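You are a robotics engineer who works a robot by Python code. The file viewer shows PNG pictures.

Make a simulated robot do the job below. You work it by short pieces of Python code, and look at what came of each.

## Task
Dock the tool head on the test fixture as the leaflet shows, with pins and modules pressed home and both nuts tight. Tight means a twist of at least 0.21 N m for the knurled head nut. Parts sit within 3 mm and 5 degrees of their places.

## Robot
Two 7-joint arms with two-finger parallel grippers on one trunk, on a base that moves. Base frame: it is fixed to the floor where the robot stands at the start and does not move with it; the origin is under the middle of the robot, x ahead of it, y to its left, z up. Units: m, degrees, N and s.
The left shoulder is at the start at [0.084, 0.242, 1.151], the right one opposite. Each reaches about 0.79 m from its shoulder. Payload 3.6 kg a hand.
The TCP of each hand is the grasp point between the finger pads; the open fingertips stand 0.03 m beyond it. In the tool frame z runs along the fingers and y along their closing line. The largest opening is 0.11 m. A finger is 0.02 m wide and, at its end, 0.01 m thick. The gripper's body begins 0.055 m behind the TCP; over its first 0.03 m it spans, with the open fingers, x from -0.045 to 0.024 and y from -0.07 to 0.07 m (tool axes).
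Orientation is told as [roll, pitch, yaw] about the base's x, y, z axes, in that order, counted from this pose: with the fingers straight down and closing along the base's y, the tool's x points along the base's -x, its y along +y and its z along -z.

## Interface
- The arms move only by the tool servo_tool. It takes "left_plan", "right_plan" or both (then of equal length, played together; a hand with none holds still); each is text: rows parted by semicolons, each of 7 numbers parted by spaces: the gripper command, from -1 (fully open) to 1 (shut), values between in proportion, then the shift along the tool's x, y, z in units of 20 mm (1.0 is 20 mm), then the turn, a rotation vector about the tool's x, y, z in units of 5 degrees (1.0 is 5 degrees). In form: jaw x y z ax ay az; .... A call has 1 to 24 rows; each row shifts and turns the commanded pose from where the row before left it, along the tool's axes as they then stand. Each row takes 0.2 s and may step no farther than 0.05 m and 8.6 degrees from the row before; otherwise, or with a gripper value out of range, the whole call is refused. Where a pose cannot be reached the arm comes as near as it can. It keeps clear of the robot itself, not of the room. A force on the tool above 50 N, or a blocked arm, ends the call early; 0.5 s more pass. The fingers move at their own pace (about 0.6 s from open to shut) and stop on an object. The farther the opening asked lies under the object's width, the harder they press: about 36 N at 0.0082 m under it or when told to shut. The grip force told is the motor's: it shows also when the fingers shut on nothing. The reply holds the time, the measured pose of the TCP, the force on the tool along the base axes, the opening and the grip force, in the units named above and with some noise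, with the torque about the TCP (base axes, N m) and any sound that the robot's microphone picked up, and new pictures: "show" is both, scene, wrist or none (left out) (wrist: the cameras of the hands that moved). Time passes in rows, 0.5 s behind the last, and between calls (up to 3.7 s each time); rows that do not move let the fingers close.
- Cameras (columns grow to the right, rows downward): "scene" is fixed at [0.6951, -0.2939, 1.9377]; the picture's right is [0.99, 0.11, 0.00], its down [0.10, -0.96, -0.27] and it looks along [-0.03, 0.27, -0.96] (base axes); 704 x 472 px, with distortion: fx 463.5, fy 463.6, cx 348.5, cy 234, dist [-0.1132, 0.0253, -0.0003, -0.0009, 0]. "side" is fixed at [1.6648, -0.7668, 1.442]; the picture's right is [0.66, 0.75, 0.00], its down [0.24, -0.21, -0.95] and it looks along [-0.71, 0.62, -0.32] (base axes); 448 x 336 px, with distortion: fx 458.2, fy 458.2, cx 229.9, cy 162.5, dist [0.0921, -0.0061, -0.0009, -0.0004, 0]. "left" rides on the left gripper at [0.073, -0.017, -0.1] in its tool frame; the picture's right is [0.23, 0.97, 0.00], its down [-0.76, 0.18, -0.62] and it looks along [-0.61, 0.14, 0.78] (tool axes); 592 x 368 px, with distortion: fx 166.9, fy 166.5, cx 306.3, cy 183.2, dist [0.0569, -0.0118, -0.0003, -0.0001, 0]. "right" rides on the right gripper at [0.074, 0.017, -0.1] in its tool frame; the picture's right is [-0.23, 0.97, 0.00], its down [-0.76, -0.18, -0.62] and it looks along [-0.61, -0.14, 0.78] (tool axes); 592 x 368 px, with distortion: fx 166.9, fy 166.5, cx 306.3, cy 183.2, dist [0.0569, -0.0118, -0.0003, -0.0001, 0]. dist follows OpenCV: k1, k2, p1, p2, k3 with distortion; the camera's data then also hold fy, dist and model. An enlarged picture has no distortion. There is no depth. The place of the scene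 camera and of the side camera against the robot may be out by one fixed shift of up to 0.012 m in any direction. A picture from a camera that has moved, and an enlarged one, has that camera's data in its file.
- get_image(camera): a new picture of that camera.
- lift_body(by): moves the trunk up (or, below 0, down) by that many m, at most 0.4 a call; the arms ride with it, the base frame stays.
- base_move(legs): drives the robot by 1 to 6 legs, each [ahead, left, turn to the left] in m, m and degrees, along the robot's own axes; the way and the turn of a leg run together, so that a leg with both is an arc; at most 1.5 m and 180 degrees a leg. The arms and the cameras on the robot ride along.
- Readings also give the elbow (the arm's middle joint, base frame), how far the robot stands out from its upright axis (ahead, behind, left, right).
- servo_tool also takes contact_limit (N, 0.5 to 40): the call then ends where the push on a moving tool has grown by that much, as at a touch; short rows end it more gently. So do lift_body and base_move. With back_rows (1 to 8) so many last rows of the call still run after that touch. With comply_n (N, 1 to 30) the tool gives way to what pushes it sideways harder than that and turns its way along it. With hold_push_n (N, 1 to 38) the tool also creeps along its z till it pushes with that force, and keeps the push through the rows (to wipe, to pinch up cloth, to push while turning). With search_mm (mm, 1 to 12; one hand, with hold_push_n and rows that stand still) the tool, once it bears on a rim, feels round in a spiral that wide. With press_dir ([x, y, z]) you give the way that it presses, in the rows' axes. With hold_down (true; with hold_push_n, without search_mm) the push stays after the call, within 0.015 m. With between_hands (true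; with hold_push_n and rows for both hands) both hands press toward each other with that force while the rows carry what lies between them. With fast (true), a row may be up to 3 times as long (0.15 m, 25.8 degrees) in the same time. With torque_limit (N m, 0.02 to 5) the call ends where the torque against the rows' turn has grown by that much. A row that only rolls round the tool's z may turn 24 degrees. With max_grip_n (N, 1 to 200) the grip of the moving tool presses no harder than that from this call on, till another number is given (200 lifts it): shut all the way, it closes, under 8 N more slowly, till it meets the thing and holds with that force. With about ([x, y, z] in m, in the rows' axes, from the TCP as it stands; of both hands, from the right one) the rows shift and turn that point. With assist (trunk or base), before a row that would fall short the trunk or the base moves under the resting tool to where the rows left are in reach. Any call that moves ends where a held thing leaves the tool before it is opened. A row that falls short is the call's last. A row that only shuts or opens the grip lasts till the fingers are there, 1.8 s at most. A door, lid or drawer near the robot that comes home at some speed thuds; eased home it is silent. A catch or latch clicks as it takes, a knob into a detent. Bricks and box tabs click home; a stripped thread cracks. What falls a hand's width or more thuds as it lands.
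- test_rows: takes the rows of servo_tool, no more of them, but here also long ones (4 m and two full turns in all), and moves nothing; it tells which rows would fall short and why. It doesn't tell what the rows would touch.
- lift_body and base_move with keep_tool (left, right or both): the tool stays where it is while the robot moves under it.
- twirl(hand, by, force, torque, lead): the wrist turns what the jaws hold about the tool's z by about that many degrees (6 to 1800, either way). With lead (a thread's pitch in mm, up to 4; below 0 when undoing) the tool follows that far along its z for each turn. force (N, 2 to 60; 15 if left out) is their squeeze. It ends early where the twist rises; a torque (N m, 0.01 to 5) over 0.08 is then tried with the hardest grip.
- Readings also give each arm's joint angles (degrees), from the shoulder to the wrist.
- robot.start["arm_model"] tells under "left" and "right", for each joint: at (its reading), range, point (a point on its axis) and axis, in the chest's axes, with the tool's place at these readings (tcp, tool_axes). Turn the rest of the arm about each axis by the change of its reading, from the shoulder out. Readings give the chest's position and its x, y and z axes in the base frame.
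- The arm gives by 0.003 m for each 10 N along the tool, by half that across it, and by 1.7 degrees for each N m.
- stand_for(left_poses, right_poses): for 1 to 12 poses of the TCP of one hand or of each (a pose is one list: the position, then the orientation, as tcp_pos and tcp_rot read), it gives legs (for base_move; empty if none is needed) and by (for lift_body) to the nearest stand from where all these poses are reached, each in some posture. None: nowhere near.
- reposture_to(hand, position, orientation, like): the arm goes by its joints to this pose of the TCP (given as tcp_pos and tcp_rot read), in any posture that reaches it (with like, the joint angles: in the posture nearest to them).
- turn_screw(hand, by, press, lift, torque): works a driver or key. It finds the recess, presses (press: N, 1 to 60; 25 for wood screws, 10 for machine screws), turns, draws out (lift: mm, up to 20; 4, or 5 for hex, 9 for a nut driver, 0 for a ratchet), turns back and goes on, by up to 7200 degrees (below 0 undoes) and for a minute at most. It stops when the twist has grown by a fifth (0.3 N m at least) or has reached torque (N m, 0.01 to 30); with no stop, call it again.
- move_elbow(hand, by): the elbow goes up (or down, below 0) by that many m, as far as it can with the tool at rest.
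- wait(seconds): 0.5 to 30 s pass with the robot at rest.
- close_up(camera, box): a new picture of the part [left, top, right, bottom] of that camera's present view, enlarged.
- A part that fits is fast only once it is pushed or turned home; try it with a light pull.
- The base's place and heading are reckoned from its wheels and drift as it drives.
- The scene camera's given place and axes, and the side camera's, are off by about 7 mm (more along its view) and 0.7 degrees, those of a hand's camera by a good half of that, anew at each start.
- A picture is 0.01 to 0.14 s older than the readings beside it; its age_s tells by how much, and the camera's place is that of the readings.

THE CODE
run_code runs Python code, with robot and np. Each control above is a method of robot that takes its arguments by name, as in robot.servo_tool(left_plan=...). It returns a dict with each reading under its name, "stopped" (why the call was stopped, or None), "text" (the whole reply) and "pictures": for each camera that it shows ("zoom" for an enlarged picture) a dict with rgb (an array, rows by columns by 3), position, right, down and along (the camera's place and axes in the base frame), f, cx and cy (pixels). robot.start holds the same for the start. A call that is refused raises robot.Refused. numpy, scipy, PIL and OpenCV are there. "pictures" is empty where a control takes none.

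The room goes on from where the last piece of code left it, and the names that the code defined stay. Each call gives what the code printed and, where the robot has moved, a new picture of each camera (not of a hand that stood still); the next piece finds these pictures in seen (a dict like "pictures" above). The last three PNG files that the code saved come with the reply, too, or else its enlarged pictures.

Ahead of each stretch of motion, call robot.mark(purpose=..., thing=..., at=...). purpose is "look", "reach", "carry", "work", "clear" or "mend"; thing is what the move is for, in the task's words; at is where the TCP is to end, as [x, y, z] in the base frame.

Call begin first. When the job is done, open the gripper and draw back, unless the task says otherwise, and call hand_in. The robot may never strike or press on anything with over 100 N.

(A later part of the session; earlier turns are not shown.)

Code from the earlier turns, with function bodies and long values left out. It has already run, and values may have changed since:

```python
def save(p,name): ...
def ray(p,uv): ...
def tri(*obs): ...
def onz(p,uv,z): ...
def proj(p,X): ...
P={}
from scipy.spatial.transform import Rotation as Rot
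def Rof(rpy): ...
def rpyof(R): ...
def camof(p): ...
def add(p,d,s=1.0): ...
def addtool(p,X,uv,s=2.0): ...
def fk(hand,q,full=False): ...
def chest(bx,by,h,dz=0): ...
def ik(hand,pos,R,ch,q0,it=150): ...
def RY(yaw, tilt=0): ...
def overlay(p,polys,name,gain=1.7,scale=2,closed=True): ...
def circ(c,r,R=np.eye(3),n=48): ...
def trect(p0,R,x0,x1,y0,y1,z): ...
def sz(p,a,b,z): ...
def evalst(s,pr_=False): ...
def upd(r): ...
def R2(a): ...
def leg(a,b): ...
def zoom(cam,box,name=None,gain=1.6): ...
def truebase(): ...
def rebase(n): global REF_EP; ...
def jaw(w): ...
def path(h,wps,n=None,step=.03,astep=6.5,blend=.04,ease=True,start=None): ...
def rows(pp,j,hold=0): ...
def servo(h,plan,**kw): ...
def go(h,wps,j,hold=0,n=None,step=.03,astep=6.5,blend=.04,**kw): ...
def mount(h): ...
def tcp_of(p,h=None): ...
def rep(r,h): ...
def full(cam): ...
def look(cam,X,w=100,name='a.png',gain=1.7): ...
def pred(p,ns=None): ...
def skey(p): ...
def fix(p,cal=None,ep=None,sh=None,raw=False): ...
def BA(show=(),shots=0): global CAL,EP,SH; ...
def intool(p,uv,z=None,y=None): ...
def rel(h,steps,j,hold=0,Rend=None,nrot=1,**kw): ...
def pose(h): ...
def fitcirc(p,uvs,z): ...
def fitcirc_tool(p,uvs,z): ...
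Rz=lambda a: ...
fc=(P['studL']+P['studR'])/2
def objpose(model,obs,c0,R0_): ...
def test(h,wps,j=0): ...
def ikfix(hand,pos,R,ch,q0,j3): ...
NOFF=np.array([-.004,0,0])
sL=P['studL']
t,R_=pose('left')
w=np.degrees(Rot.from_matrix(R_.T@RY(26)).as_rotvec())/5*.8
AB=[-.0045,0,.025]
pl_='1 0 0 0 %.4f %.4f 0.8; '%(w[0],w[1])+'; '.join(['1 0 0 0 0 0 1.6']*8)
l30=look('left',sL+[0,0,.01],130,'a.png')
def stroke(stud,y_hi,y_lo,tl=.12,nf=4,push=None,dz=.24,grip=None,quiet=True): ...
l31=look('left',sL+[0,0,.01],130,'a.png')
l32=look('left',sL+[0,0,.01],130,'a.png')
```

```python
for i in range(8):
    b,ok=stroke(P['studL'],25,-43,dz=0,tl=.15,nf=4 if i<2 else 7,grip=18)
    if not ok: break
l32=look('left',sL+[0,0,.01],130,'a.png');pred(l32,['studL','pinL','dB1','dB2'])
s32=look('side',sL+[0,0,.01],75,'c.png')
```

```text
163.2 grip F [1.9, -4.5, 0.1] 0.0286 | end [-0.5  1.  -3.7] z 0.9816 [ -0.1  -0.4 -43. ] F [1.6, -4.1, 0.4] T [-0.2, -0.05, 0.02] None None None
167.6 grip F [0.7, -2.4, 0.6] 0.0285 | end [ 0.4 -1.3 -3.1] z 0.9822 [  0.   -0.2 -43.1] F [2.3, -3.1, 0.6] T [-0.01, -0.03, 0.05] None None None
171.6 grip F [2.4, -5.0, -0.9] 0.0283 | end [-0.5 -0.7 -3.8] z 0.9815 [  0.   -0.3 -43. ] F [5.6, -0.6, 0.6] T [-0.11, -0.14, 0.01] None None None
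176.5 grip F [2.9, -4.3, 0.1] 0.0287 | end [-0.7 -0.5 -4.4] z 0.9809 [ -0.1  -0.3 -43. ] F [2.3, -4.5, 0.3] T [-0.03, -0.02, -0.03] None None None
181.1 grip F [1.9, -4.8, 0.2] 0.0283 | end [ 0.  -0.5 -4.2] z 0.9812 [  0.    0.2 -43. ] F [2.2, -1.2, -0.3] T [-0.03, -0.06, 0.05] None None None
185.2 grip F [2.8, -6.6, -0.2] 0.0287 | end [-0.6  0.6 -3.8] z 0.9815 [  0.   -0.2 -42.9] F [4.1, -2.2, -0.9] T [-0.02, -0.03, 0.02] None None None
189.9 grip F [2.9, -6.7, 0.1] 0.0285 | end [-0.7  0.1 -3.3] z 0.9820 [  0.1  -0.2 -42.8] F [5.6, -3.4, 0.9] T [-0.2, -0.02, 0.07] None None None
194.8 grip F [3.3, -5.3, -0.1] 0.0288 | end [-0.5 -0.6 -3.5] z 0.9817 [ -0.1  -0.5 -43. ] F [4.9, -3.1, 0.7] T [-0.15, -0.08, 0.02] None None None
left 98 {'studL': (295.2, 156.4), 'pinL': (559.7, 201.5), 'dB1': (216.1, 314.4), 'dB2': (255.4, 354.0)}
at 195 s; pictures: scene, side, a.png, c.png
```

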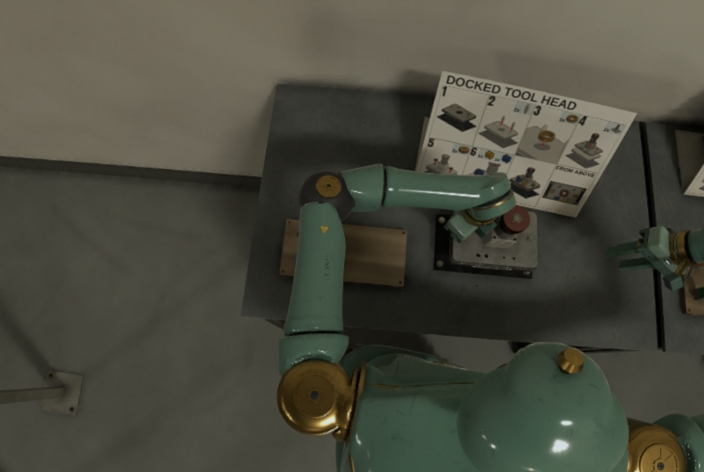

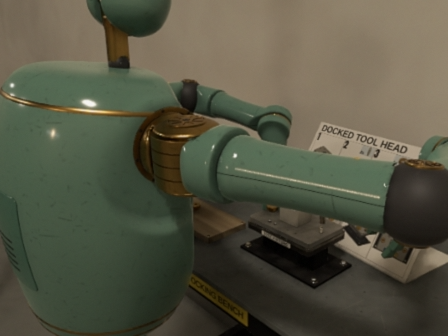

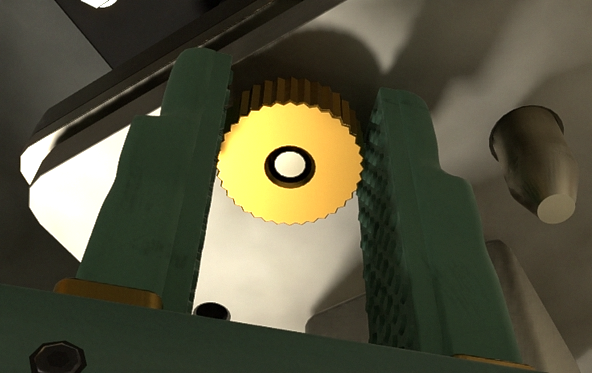

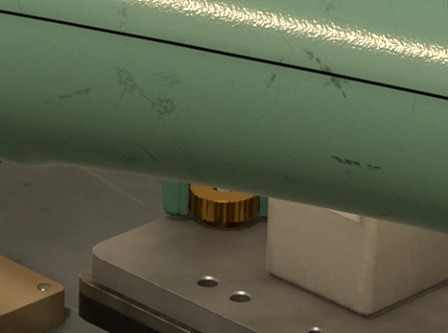

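```python
for i in range(6):
    b,ok=stroke(P['studL']+[.0005,-.0008,0],25,-43,dz=0,tl=.15,nf=6)
    if not ok: break
l32=look('left',sL+[0,0,.01],130,'a.png');pred(l32,['studL','pinL','dB1','dB2'])
s32=look('side',sL+[0,0,.01],75,'c.png')
```

```text
199.1 grip F [2.9, -5.5, 0.3] 0.0283 | end [-0.9  1.2 -5.1] z 0.9802 [ 0.2 -0.6 -7.6] F [0.0, -0.3, 0.2] T [0.02, -0.07, -0.09] stopped in row 5 (left hand): the torque grew by the amount asked; the commanded pose is now the measured one None None
left 100 {'studL': (298.1, 156.9), 'pinL': (487.4, 310.9), 'dB1': (89.9, 246.4), 'dB2': (99.3, 300.1)}
at 199 s; pictures: scene, left, side, a.png, c.png
```

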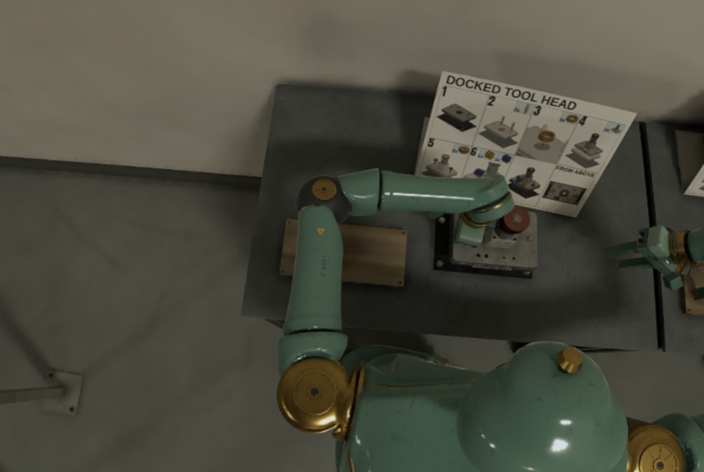

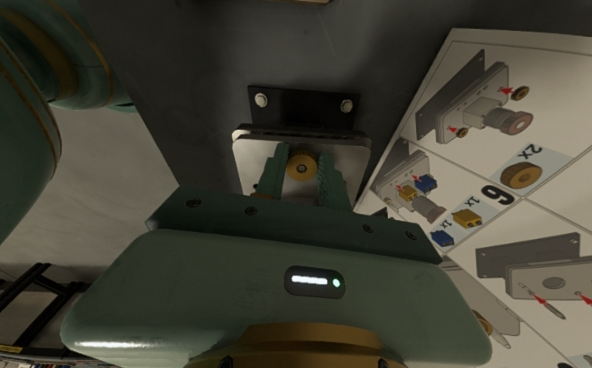

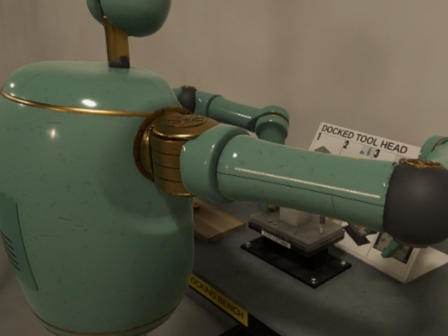

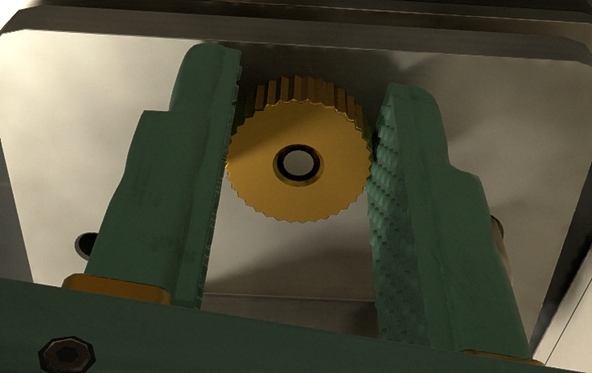

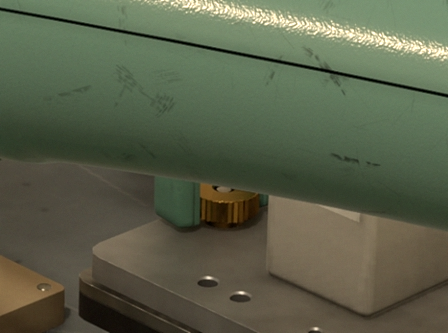

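```python
def tighten(goal=.33,stepd=2.0,nmax=8):
    for i in range(nmax):
        b=servo('left',('1 0 0 0 0 0 0; ' if i==0 else '')+'; '.join(['1 0 0 0 0 0 %.3f'%(stepd/10)]*2),about=AB,torque_limit=.6,max_grip_n=200)
        if b['stopped'] or b['left_torque'][2]>=goal or b.get('heard'): break
    return b
b=tighten()
l33=look('left',sL+[0,0,.01],130,'a.png')
```

```text
t 200.0 stop: None | left tcp [0.9119 0.0235 0.9808] [ 0.21 -0.51 -8.68] read [0.9098, 0.0243, 0.9815] F [0.1, -0.5, 1.4] T [0.03, -0.05, 0.22] open 0.0283 grip 34.7 q [87.5, 15.8, -90.9, 96.3, -131.9, 105.4, 133.3] {"left joints allow a turn about the tool's z of": [310.0, -60.0]}
t 200.7 stop: None | left tcp [0.9119 0.0249 0.9797] [  0.27  -0.63 -10.47] read [0.9098, 0.0245, 0.9815] F [-0.9, 1.6, 0.3] T [0.02, 0.0, 0.32] open 0.0283 grip 34.3 q [87.8, 15.8, -91.1, 96.4, -131.6, 105.2, 131.7] {"left joints allow a turn about the tool's z of": [310.0, -60.0]}
t 201.5 stop: None | left tcp [0.9099 0.0249 0.9805] [  0.11  -0.5  -12.7 ] read [0.9107, 0.025, 0.9808] F [-0.1, -1.7, 0.6] T [0.04, 0.01, 0.29] open 0.0284 grip 34.1 q [88.0, 15.7, -91.5, 96.1, -131.2, 104.9, 129.6] {"left joints allow a turn about the tool's z of": [310.0, -60.0]}
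t 202.1 stop: None | left tcp [0.9123 0.0242 0.9815] [  0.1   -0.5  -14.33] read [0.911, 0.0251, 0.9808] F [-1.4, 0.2, 0.2] T [0.04, -0.02, 0.36] open 0.0284 grip 35.2 q [88.2, 15.6, -91.7, 96.1, -130.9, 104.6, 128.1] {"left joints allow a turn about the tool's z of": [310.0, -60.0]}
at 202 s; pictures: scene, left, side, a.png
```

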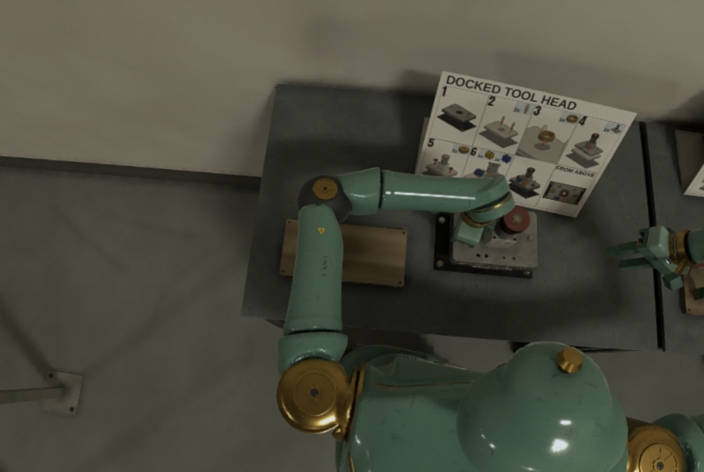

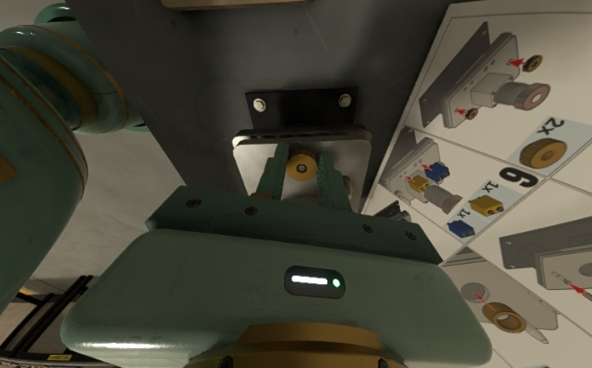

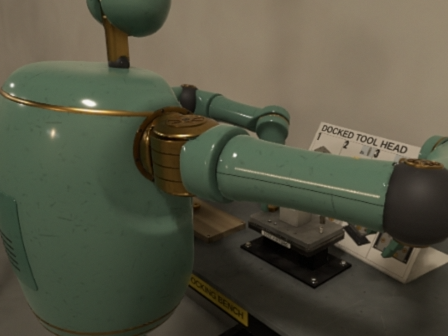

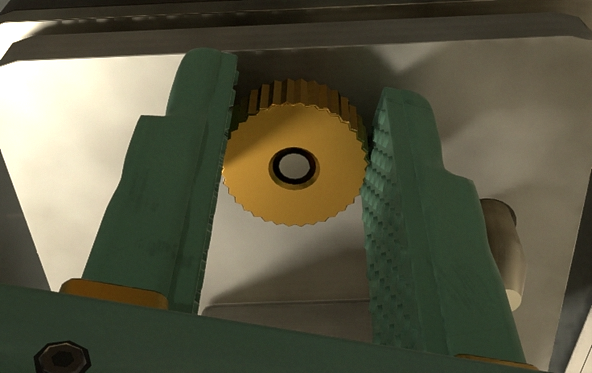

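```python
t,R_=pose('left')
robot.mark(purpose="clear",thing="first nut",at=[t[0]-.03,t[1],1.02])
r=servo('left','%.3f 0 0 0 0 0 0'%jaw(.044))
g=P['nut1'];Rn=RY(280);tg=g-Rn@NOFF
robot.mark(purpose="reach",thing="second nut",at=[tg[0],tg[1],.902])
pp=path('left',[([t[0]-.02,t[1]+.004,1.01],R_),([.76,.0,1.02],RY(312)),([tg[0],tg[1],.975],Rn),([tg[0],tg[1],.926],Rn)],n=17,blend=.03,step=.025)
pl_=rows(pp,jaw(.044));tx=robot.test_rows(left_plan=pl_)['text'];print(tx);assert 'every' in tx
r=servo('left',pl_)
l34=look('left',g,110,'a.png');pred(l34,['nut1','yel1','yel2','blue1','blue2'])
s34=look('side',sL+[0,0,.01],75,'b.png')
c34=look('scene',fc+[0,0,.012],118,'c.png');pred(c34,['studL','studR','pinL','pinR'])
```

```text
t 202.6 stop: None | left tcp [0.9122 0.0226 0.98  ] [ -0.    -0.43 -15.28] read [0.9116, 0.0244, 0.9805] F [0.0, -0.1, -0.2] T [0.0, 0.0, 0.02] open 0.0444 grip 0.0 q [88.3, 15.6, -91.8, 96.1, -130.8, 104.5, 127.3] {'left_mean force': [-0.36, 0.81, 0.62], 'right_mean force': [-0.13, 0.45, 0.07], "left joints allow a turn about the tool's z of": [310.0, -60.0]}
every row is in reach
t 206.5 stop: None | left tcp [ 0.6394 -0.0176  0.9229] [ -0.17   0.04 -79.93] read [0.6385, -0.016, 0.924] F [0.1, 0.5, 0.1] T [0.0, 0.0, 0.04] open 0.0444 grip 0.0 q [89.8, 63.9, -106.7, 122.1, -130.2, 86.5, 50.3] {"left joints allow a turn about the tool's z of": [230.0, -130.0]}
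left 103 {'nut1': (295.6, 185.9)}
scene 105 {'studL': (155.7, 209.6), 'studR': (556.8, 247.3), 'pinL': (241.2, 102.5), 'pinR': (494.6, 126.4)}
at 206 s; pictures: scene, left, side, a.png, b.png, c.png
```

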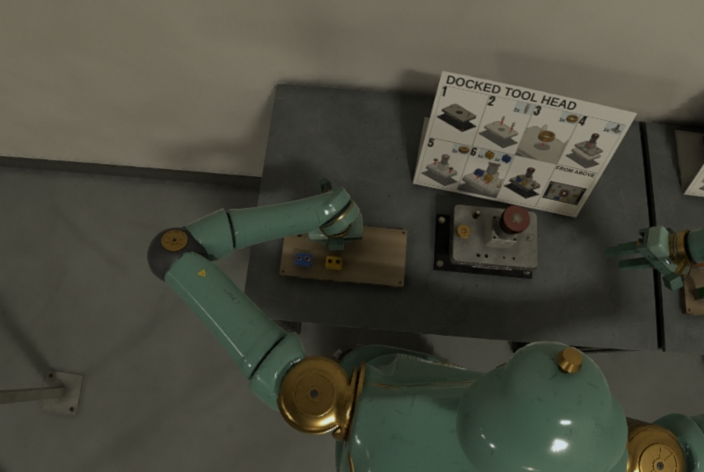

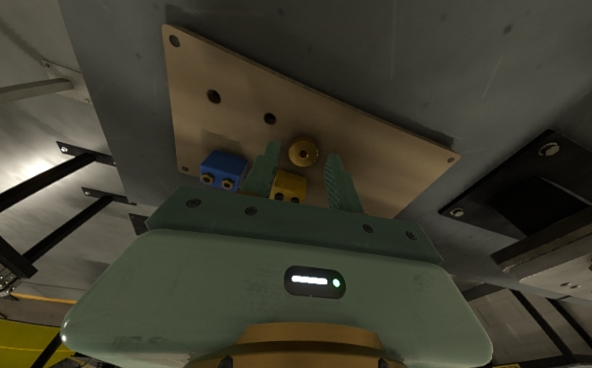

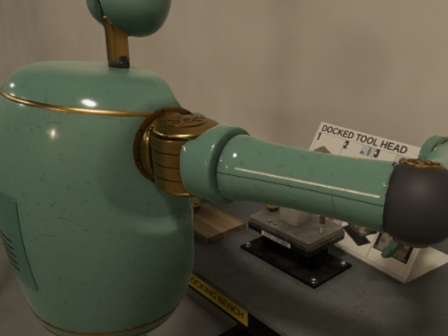

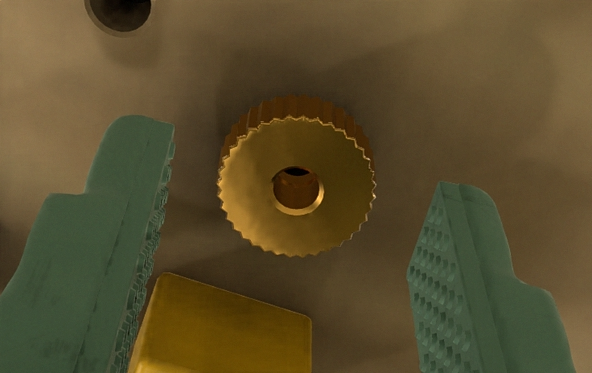

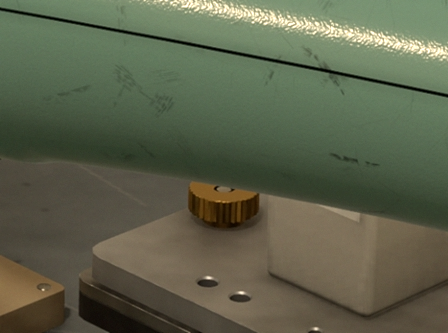

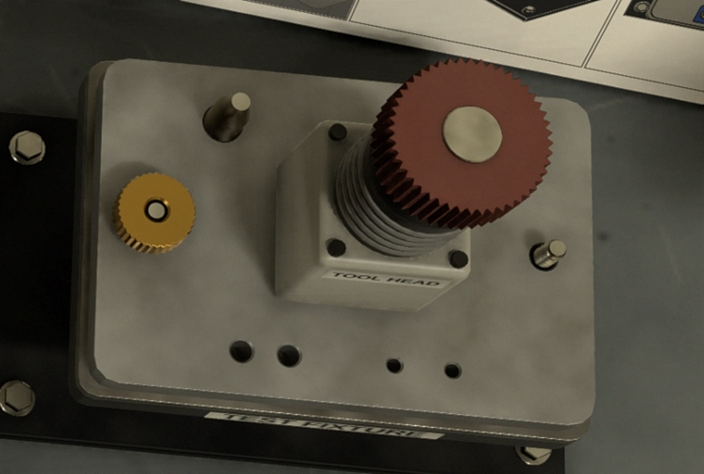

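```python
add(l34,{'nut1':(297.5,190)});BA(['nut1'],1)
g=P['nut1'];tg=g-Rn@NOFF
r=go('left',[([tg[0],tg[1],.902],Rn)],jaw(.044),n=4)
r=servo('left','1 0 0 0 0 0 0',max_grip_n=30)
l35=look('left',g,110,'a.png');pred(l35,['nut1'])
```

```text
left [ 2.65  3.19 -8.55] [0.2  0.05 0.03] sd [0.27 0.31 0.47]
right [-0.19 -1.43  5.78] [ 0.13  0.13 -0.46] sd [0.37 0.4  0.55]
 shot left [0.61   0.0518 1.023 ] [-0.34  0.26 -0.2 ] [ 0.02  0.02 -0.01]
nut1 [ 0.64   -0.0202  0.8815] [0.3 0.3 0.6]
rms 0.39 tool [ 0.2 -0.7  0.8  0.3 -0.2 -0.4 -0.2  1.6  0.7  0.8  0.5  1.4 -0.5 -0.3 -0.9  0.9  1.2  0.5 -0.7 -0.4 -0.8 -0.8]
t 207.5 stop: None | left tcp [ 0.6391 -0.0163  0.9048] [  0.33  -0.02 -79.89] read [0.6379, -0.0142, 0.906] F [0.8, 0.0, 0.3] T [-0.01, 0.0, -0.02] open 0.0444 grip 0.1 q [88.2, 62.9, -108.6, 120.1, -130.3, 82.5, 51.7] {"left joints allow a turn about the tool's z of": [230.0, -130.0]}
t 208.5 stop: None | left tcp [ 0.6378 -0.0144  0.9061] [  0.32  -0.02 -79.93] read [0.6378, -0.014, 0.9058] F [-1.2, -1.3, 1.9] T [-0.01, -0.03, -0.03] open 0.0283 grip 27.8 q [88.3, 63.0, -108.5, 120.0, -130.1, 82.6, 51.4] {'left_mean force': [-0.09, 0.08, 0.8], 'right_mean force': [0.25, -0.02, -0.07], "left joints allow a turn about the tool's z of": [230.0, -130.0]}
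left 106 {'nut1': (295.0, 184.2)}
at 209 s; pictures: scene, left, side, a.png
```

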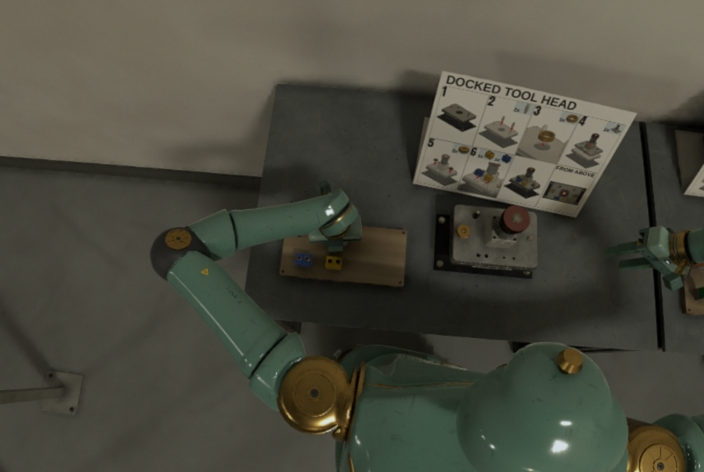

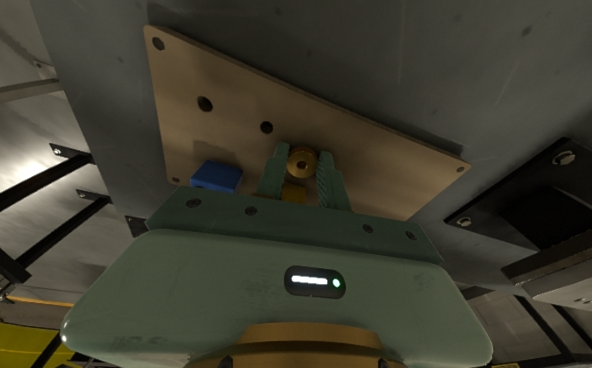

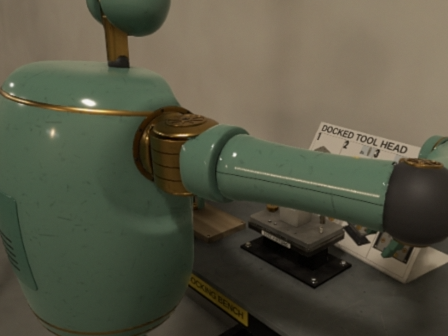

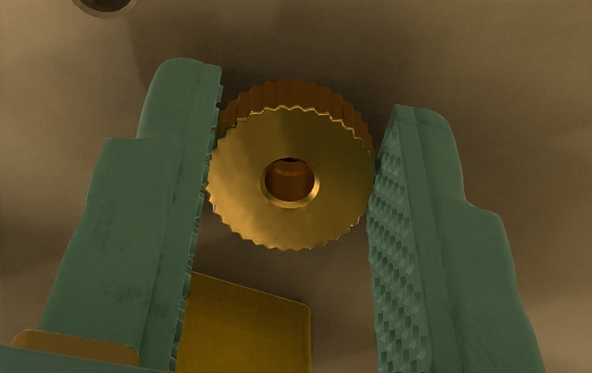

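```python
noff=intool(l35,(290,182.5),z=.0243);print(noff)
t,R_=pose('left');Rs=RY(224);sR=P['studR'];tg=sR-Rs@[noff[0],noff[1],0]
robot.mark(purpose="carry",thing="second nut",at=[tg[0],tg[1],.991])
pp=path('left',[([t[0],t[1],.97],None),([.86,-.01,1.16],RY(255)),([1.095,.02,1.17],Rs),([tg[0]+.022,tg[1],1.06],Rs),([tg[0]+.005,tg[1],1.012],Rs)],n=24,blend=.045)
print(max(np.linalg.norm(a[0]-b[0]) for a,b in zip(pp[:-1],pp[1:])));print(np.array([p[0] for p in pp[10:]]))
pl_=rows(pp,1);tx=robot.test_rows(left_plan=pl_)['text'];print(tx)
```

```text
[-0.0058  0.0001  0.0243]
0.031828182678177455
[[ 0.8213 -0.0108  1.1269]
 [ 0.8469 -0.0098  1.1456]
 [ 0.8762 -0.0075  1.1576]
 [ 0.9074 -0.0039  1.162 ]
 [ 0.939   0.0001  1.1634]
 [ 0.9705  0.0041  1.1647]
 [ 1.0021  0.0081  1.166 ]
 [ 1.0336  0.0122  1.1674]
 [ 1.0651  0.0163  1.1673]
 [ 1.09    0.0215  1.15  ]
 [ 1.0949  0.0256  1.1192]
 [ 1.0946  0.029   1.0876]
 [ 1.0914  0.0315  1.056 ]
 [ 1.0837  0.0321  1.0285]
 [ 1.0779  0.0321  1.012 ]]
every row is in reach
at 209 s; pictures: scene, side
```

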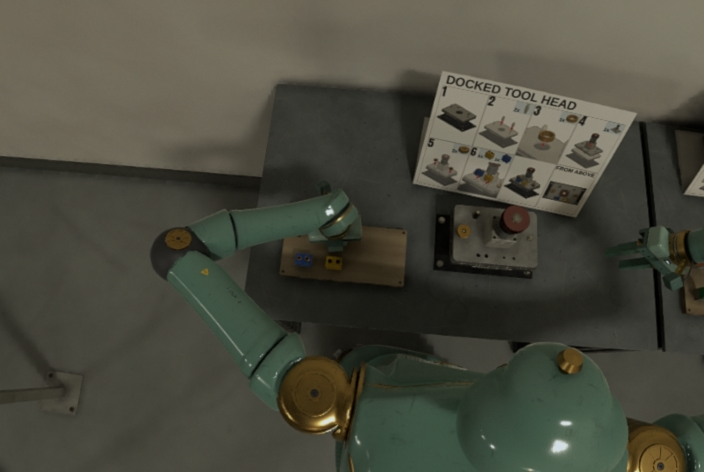

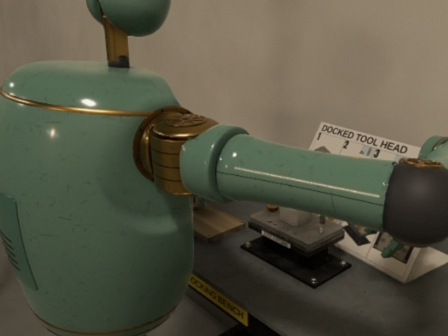

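```python
r=servo('left',pl_);print(r['left_elbow'])
l36=look('left',sR+[0,0,.02],150,'a.png');pred(l36,['studR','pinR','dY1','dY2'])
r36=look('right',sR+[0,0.01,.01],120,'b.png');pred(r36,['studR','pinR','dY1','dY2'])
s36=look('side',sR+[0,0,.01],75,'c.png');pred(s36,['studR','pinR','dY1','dY2'])
```

```text
t 213.7 stop: None | left tcp [1.0803 0.0317 1.0119] [  -0.11   -0.17 -135.79] read [1.0803, 0.0331, 1.0118] F [-0.5, -0.2, -1.8] T [0.0, 0.01, 0.0] open 0.0283 grip 28.3 q [94.1, -18.6, -93.8, 53.6, -122.6, 104.5, -1.8] {"left joints allow a turn about the tool's z of": [170.0, -190.0]}
[0.8085, -0.0624, 1.2214]
left 107 {'studR': (297.0, 146.0), 'pinR': (96.7, 102.1), 'dY1': (301.5, 281.7), 'dY2': (251.1, 309.1)}
right 108 {'studR': (256.9, 149.8), 'pinR': (403.8, 226.5)}
side 109 {'studR': (222.2, 188.1), 'pinR': (233.7, 105.1), 'dY1': (69.0, 226.3), 'dY2': (25.4, 206.6)}
at 214 s; pictures: scene, left, side, a.png, b.png, c.png
```

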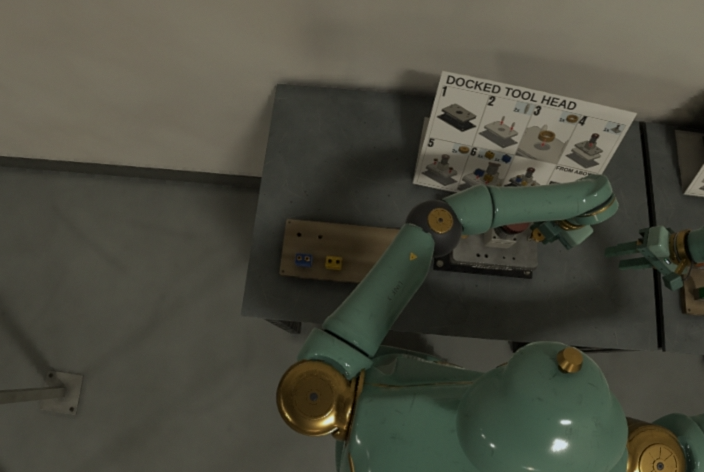

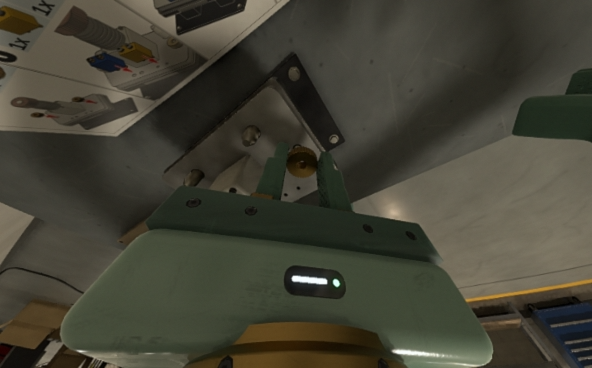

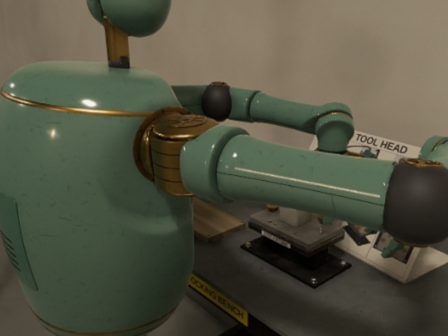

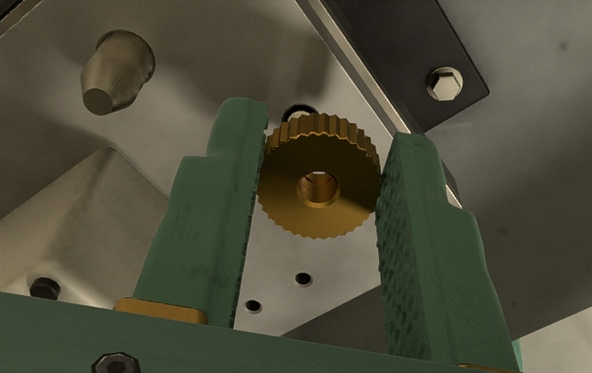

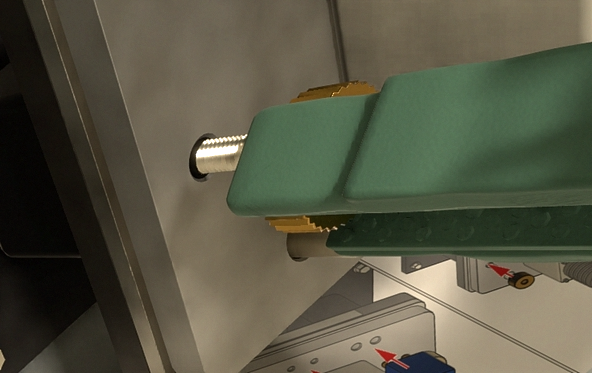

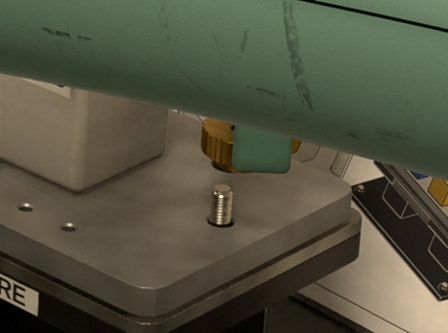

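```python
add(l36,{'pinR':(97.5,101.5),'dY1':(303.5,279.5),'dY2':(253,307)});add(s36,{'studR':(222,188),'dY1':(68.5,227),'dY2':(25.5,207)})
BA(['studR','dY1','dY2'],1)
noff=intool(l36,(319,189.5),z=.0243);t,R_=pose('left');nb=t+R_@(noff+[0,0,.0142]);d=(P['studR']-nb)*1000;print(noff,d)
d[2]+=3.5;d[0]*=.92
r=rel('left',[d*.4,d*.4,d*.2],1,contact_limit=6)
l37=look('left',sR+[0,0,.02],150,'a.png');pred(l37,['studR','pinR','dY1','dY2'])
r37=look('right',sR+[0,0.01,.01],120,'b.png')
s37=look('side',sR+[0,0,.01],75,'c.png')
```

```text
left [ 2.63  3.16 -8.58] [0.19 0.05 0.04] sd [0.26 0.31 0.47]
right [-0.23 -1.45  5.78] [ 0.12  0.14 -0.45] sd [0.37 0.4  0.54]
 shot left [1.1214 0.0953 1.1117] [-0.26  0.01  0.2 ] [-0.02  0.03 -0.03]
studR [1.0689 0.028  0.9605] [0.3 0.3 0.5]
dY1 [ 1.036  -0.0212  0.947 ] [0.4 0.4 0.5]
dY2 [ 1.0139 -0.022   0.947 ] [0.3 0.3 0.5]
rms 0.39 tool [ 0.3 -0.7  0.8  0.3 -0.1 -0.4 -0.2  1.6  0.8  0.8  0.5  1.4 -0.5 -0.3 -0.8  0.9  1.2  0.5 -0.7 -0.5 -0.8 -0.8]
[-0.0059  0.0002  0.0243] [ -6.8613   0.6452 -13.1423]
t 214.6 stop: None | left tcp [1.0735 0.032  1.0024] [  -0.01   -0.18 -135.81] read [1.0736, 0.0328, 1.0017] F [-0.1, -0.4, -1.2] T [-0.01, 0.03, 0.01] open 0.0283 grip 28.0 q [93.0, -17.2, -94.2, 55.6, -123.0, 103.6, -0.8] {"left joints allow a turn about the tool's z of": [170.0, -190.0]}
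left 110 {'studR': (298.5, 142.5), 'pinR': (88.2, 97.4), 'dY1': (299.0, 281.7), 'dY2': (246.1, 309.7)}
at 215 s; pictures: scene, left, side, a.png, b.png, c.png
```

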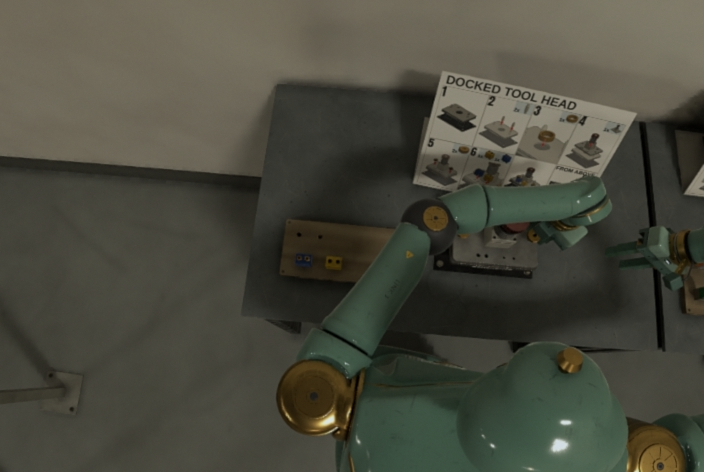

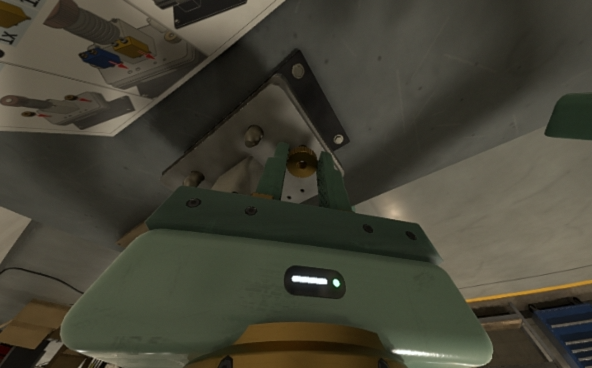

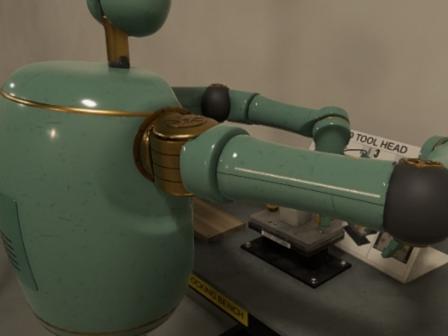

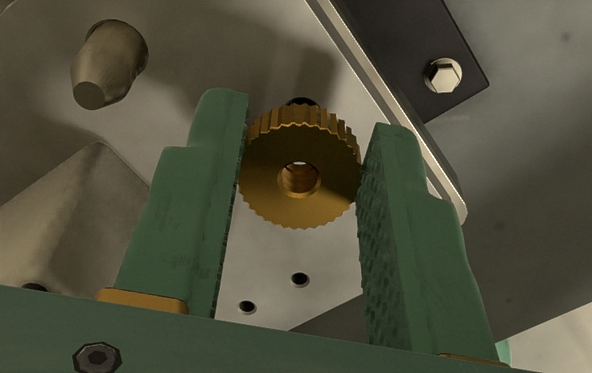

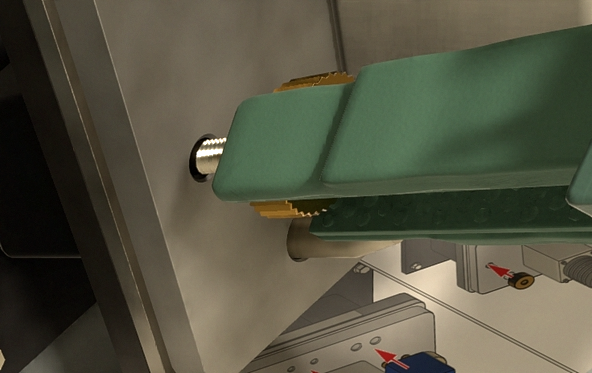

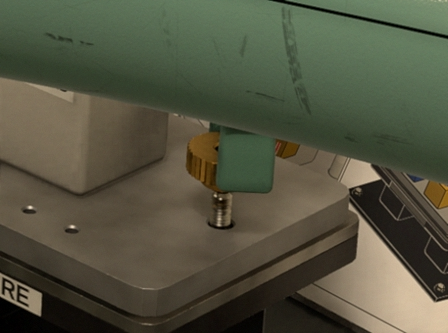

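```python
add(l37,{'pinR':(88.5,95.5),'dY1':(300,280),'dY2':(247,307.5)});BA([],1)
t,R_=pose('left');nb=t+R_@(noff+[0,0,.0142]);d=(P['studR']-nb)*1000;print(d)
assert np.hypot(*d[:2])<1.0
r=rel('left',[[d[0]*.4,d[1]*.4,-2]]+[[0,0,-1.5]]*6+[[0,0,-1]]*6,1,contact_limit=4)
l38=look('left',sR+[0,0,.02],150,'a.png')
s38=look('side',sR+[0,0,.01],75,'c.png')
```

```text
left [ 2.62  3.15 -8.59] [0.18 0.05 0.04] sd [0.26 0.31 0.46]
right [-0.26 -1.45  5.8 ] [ 0.11  0.14 -0.45] sd [0.37 0.4  0.54]
 shot left [1.1145 0.0957 1.1022] [-0.23 -0.16  0.2 ] [-0.02  0.03 -0.02]
rms 0.39 tool [ 0.3 -0.7  0.8  0.3 -0.1 -0.4 -0.1  1.5  0.8  0.8  0.5  1.4 -0.5 -0.3 -0.8  0.9  1.2  0.5 -0.7 -0.5 -0.7 -0.8]
[-0.0995  0.6212 -3.7164]
t 216.1 stop: stopped in row 5 (left hand): the force on the tool changed by as much as was asked; the commanded pose now lies on the row's line, as far along as the tool got | left tcp [1.0731 0.032  0.9986] [  -0.04   -0.22 -135.81] read [1.0724, 0.0331, 0.999] F [0.0, -0.9, 0.0] T [-0.07, 0.01, -0.02] open 0.0283 grip 27.6 q [92.6, -17.4, -94.4, 55.0, -123.0, 103.2, -0.9] {"left joints allow a turn about the tool's z of": [170.0, -190.0], 'stopped in row 5 (left hand)': "the force on the tool changed by as much as was asked; the commanded pose now lies on the row's line, as far along as the tool got"}
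at 216 s; pictures: scene, left, side, a.png, c.png
```

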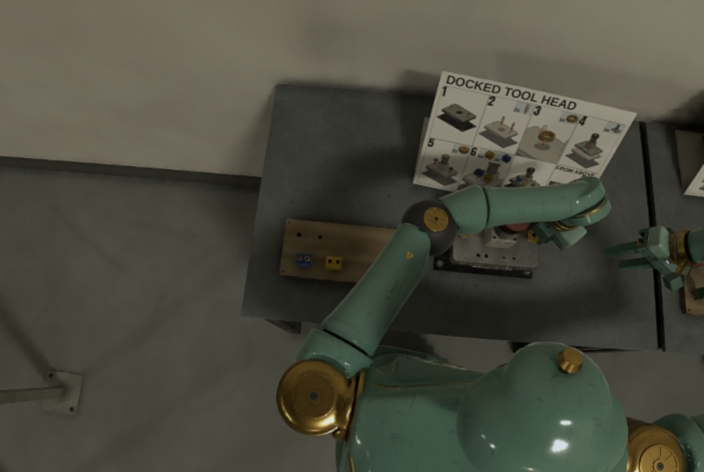

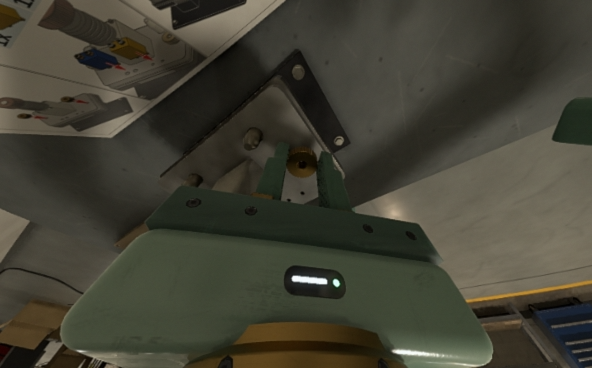

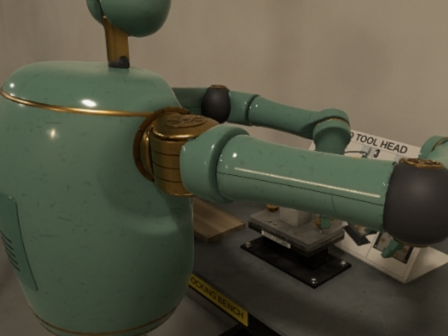

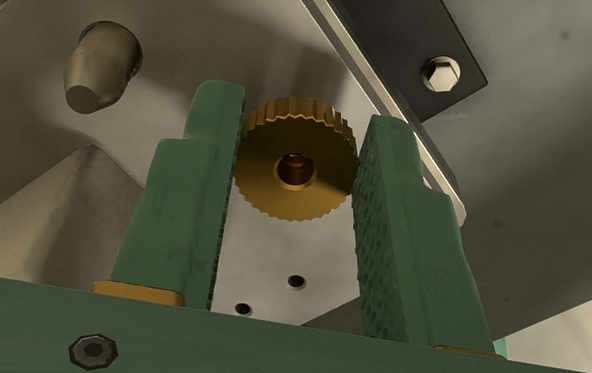

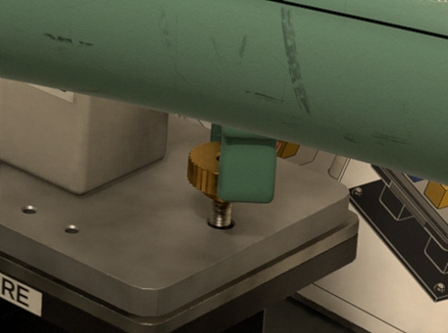

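```python
l39=look('left',sR+[0,-.01,.01],100,'a.png',2.2);l39b=look('left',P['pinR'],100,'b.png',2.2);pred(l39,['dY1','dY2']);pred(l39b,['pinR'])
r39=look('right',sR+[0,0.0,.005],100,None)
t,R_=pose('left');c=t+R_@noff
overlay(r39,[circ(c,.0148,R_),circ(c+R_@[0,0,.01],.0148,R_),circ(P['studR']-[0,0,.011],.004),circ(P['studR']+[0,0,.004],.0148)],'c.png')
```

```text
left 115 {'dY1': (267.6, 318.6), 'dY2': (187.6, 360.2)}
left 116 {'pinR': (289.6, 187.4)}
at 216 s; pictures: a.png, b.png, c.png
```

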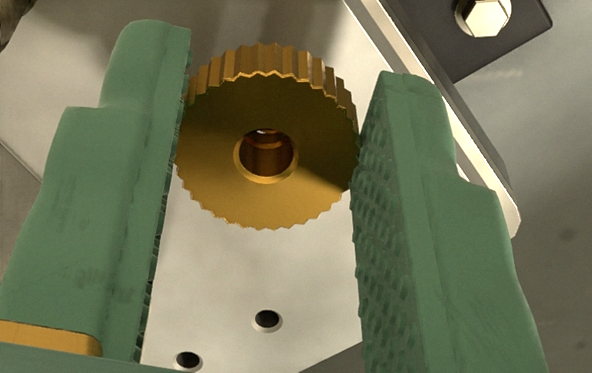

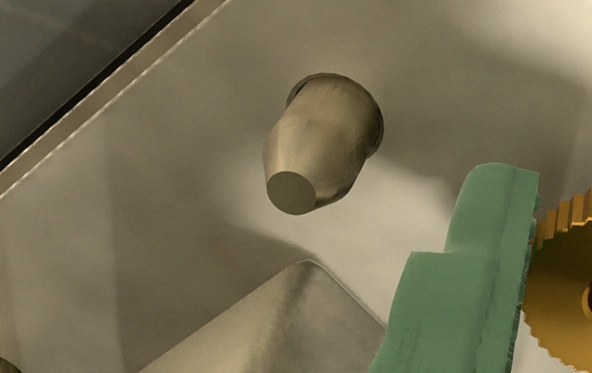

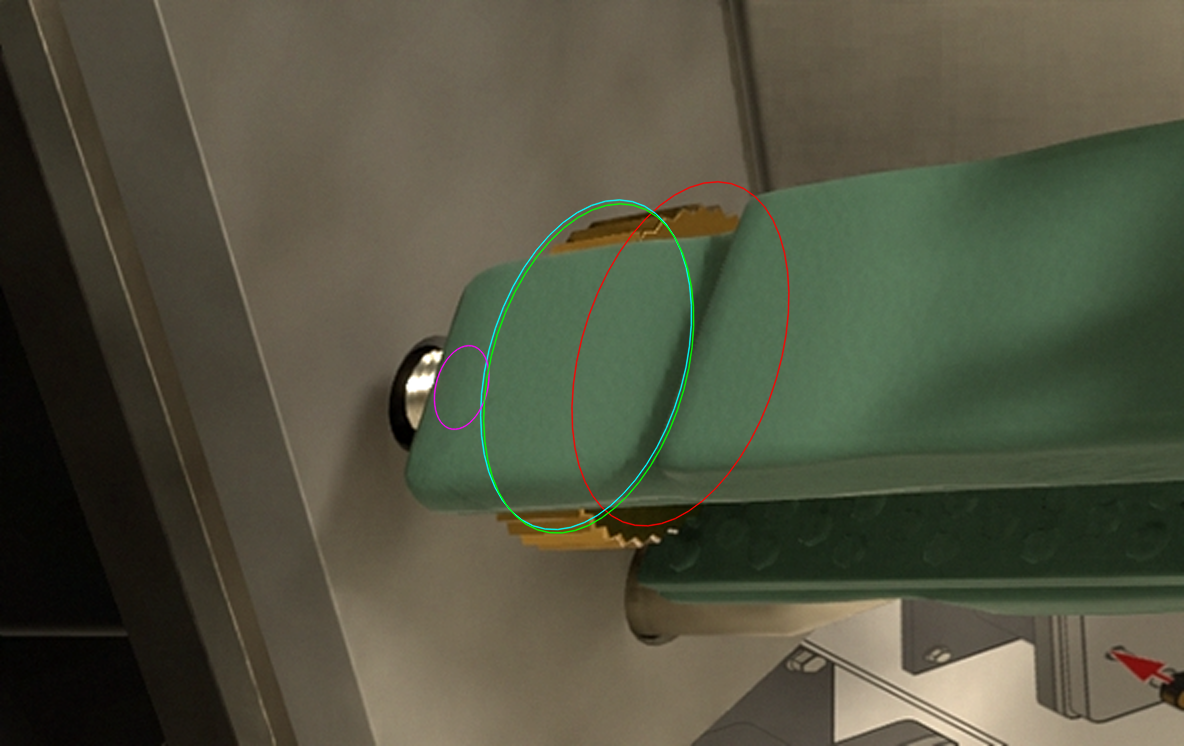

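```python
add(l39,{'dY1':(267,321.5),'dY2':(188,362.5)});add(l39b,{'pinR':(291,193)});BA([],1)
no2=intool(l39,(265.5,156),z=.0243);t,R_=pose('left');nb=t+R_@(no2+[0,0,.0142]);d=(P['studR']-nb)*1000;print(no2,d)
c=t+R_@no2
overlay(s38,[circ(c,.0148,R_),circ(c+R_@[0,0,.01],.0148,R_),circ(P['studR']-[0,0,.011],.004)],'a.png',scale=3)
```

```text
left [ 2.62  3.13 -8.63] [0.18 0.05 0.05] sd [0.26 0.31 0.46]
right [-0.25 -1.46  5.77] [ 0.11  0.14 -0.45] sd [0.37 0.4  0.54]
 shot left [1.1142 0.0957 1.0983] [ 0.35  0.53 -0.  ] [ 0.01 -0.02 -0.  ]
rms 0.38 tool [ 0.3 -0.7  0.9  0.3 -0.1 -0.4 -0.2  1.6  0.8  0.9  0.6  1.4 -0.5 -0.3 -0.9  0.9  1.2  0.5 -0.7 -0.5 -0.8 -0.8]
[-0.0058 -0.0001  0.0243] [-0.2974 -0.4116  0.4717]
at 216 s; pictures: a.png
```

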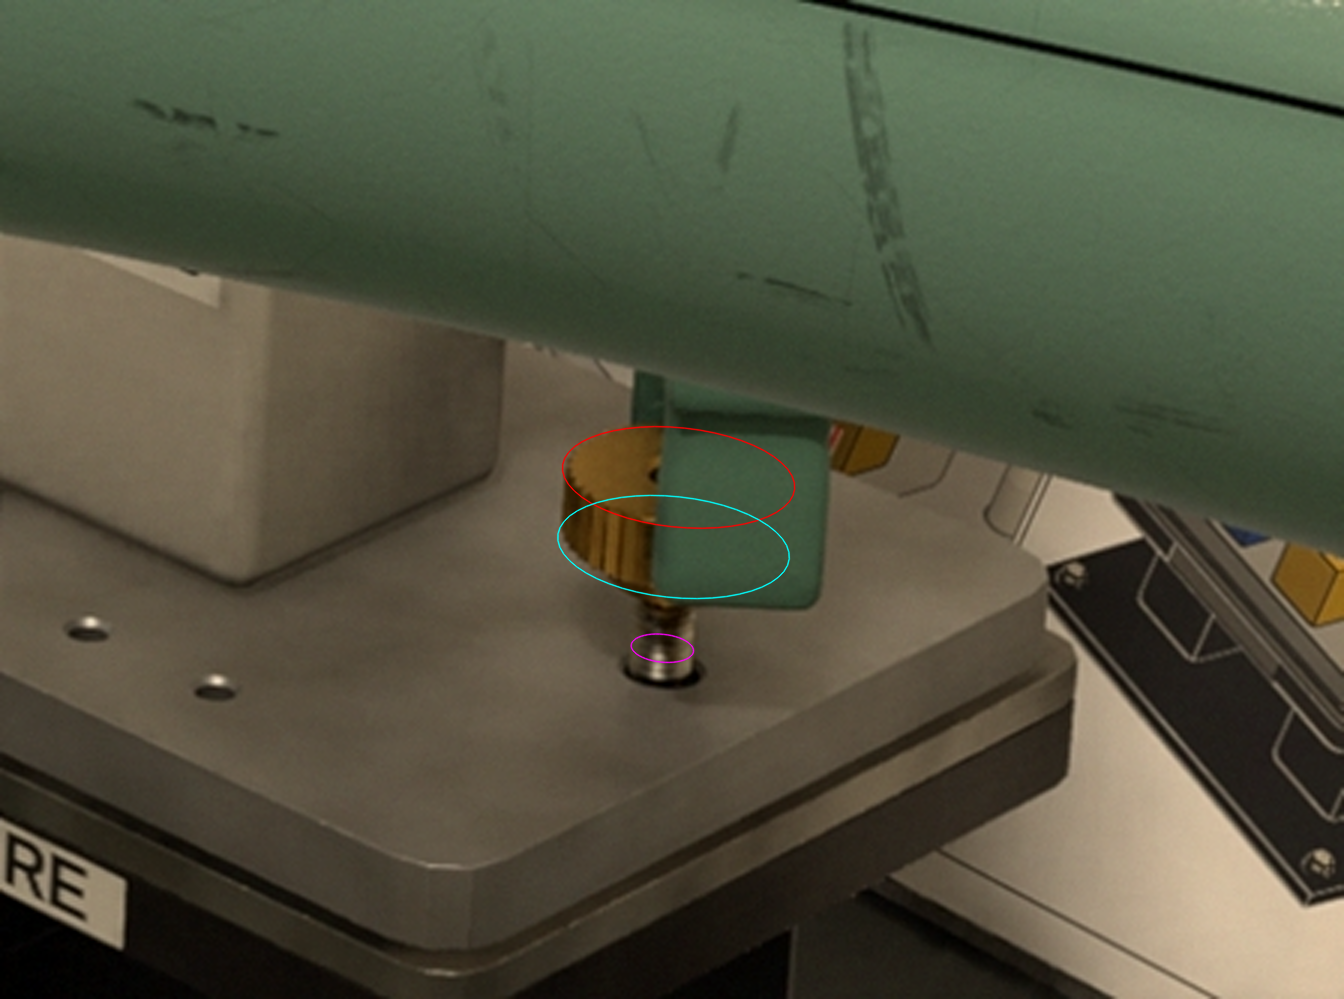

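```python
r=rel('left',[[-.5,-.8,0]],1)
r=servo('left','1 0 0 0 0 0 0; 1 0 0 0 0 0 0; 1 0 0 0 0 0 0',hold_push_n=5,search_mm=2)
l40=look('left',sR+[0,-.01,.01],100,'a.png',2.2)
r40=look('right',sR+[0,0.0,.005],100,'b.png')
s40=look('side',sR+[0,0,.01],75,'c.png')
```

```text
t 216.8 stop: None | left tcp [1.074  0.031  0.9976] [   0.07   -0.11 -135.85] read [1.0714, 0.0326, 0.9989] F [0.0, 0.0, 0.3] T [0.04, 0.0, 0.0] open 0.0283 grip 28.7 q [92.6, -17.0, -94.4, 55.8, -123.0, 103.1, -0.5] {"left joints allow a turn about the tool's z of": [170.0, -190.0]}
t 234.9 stop: None | left tcp [1.074  0.0301 0.9896] [   0.1    -0.28 -135.4 ] read [1.0731, 0.0331, 0.9895] F [6.3, 1.0, 4.6] T [0.06, -0.08, -0.01] open 0.0279 grip 27.8 q [92.3, -17.1, -95.8, 55.5, -121.6, 101.3, 0.5] {'left_mean force': [-0.05, 0.01, 3.64], 'right_mean force': [0.02, 0.03, 0.02], "left joints allow a turn about the tool's z of": [170.0, -190.0], 'the left tool went since the first touch': [0.0001, 0.0, -0.0008]}
at 235 s; pictures: scene, left, side, a.png, b.png, c.png
```

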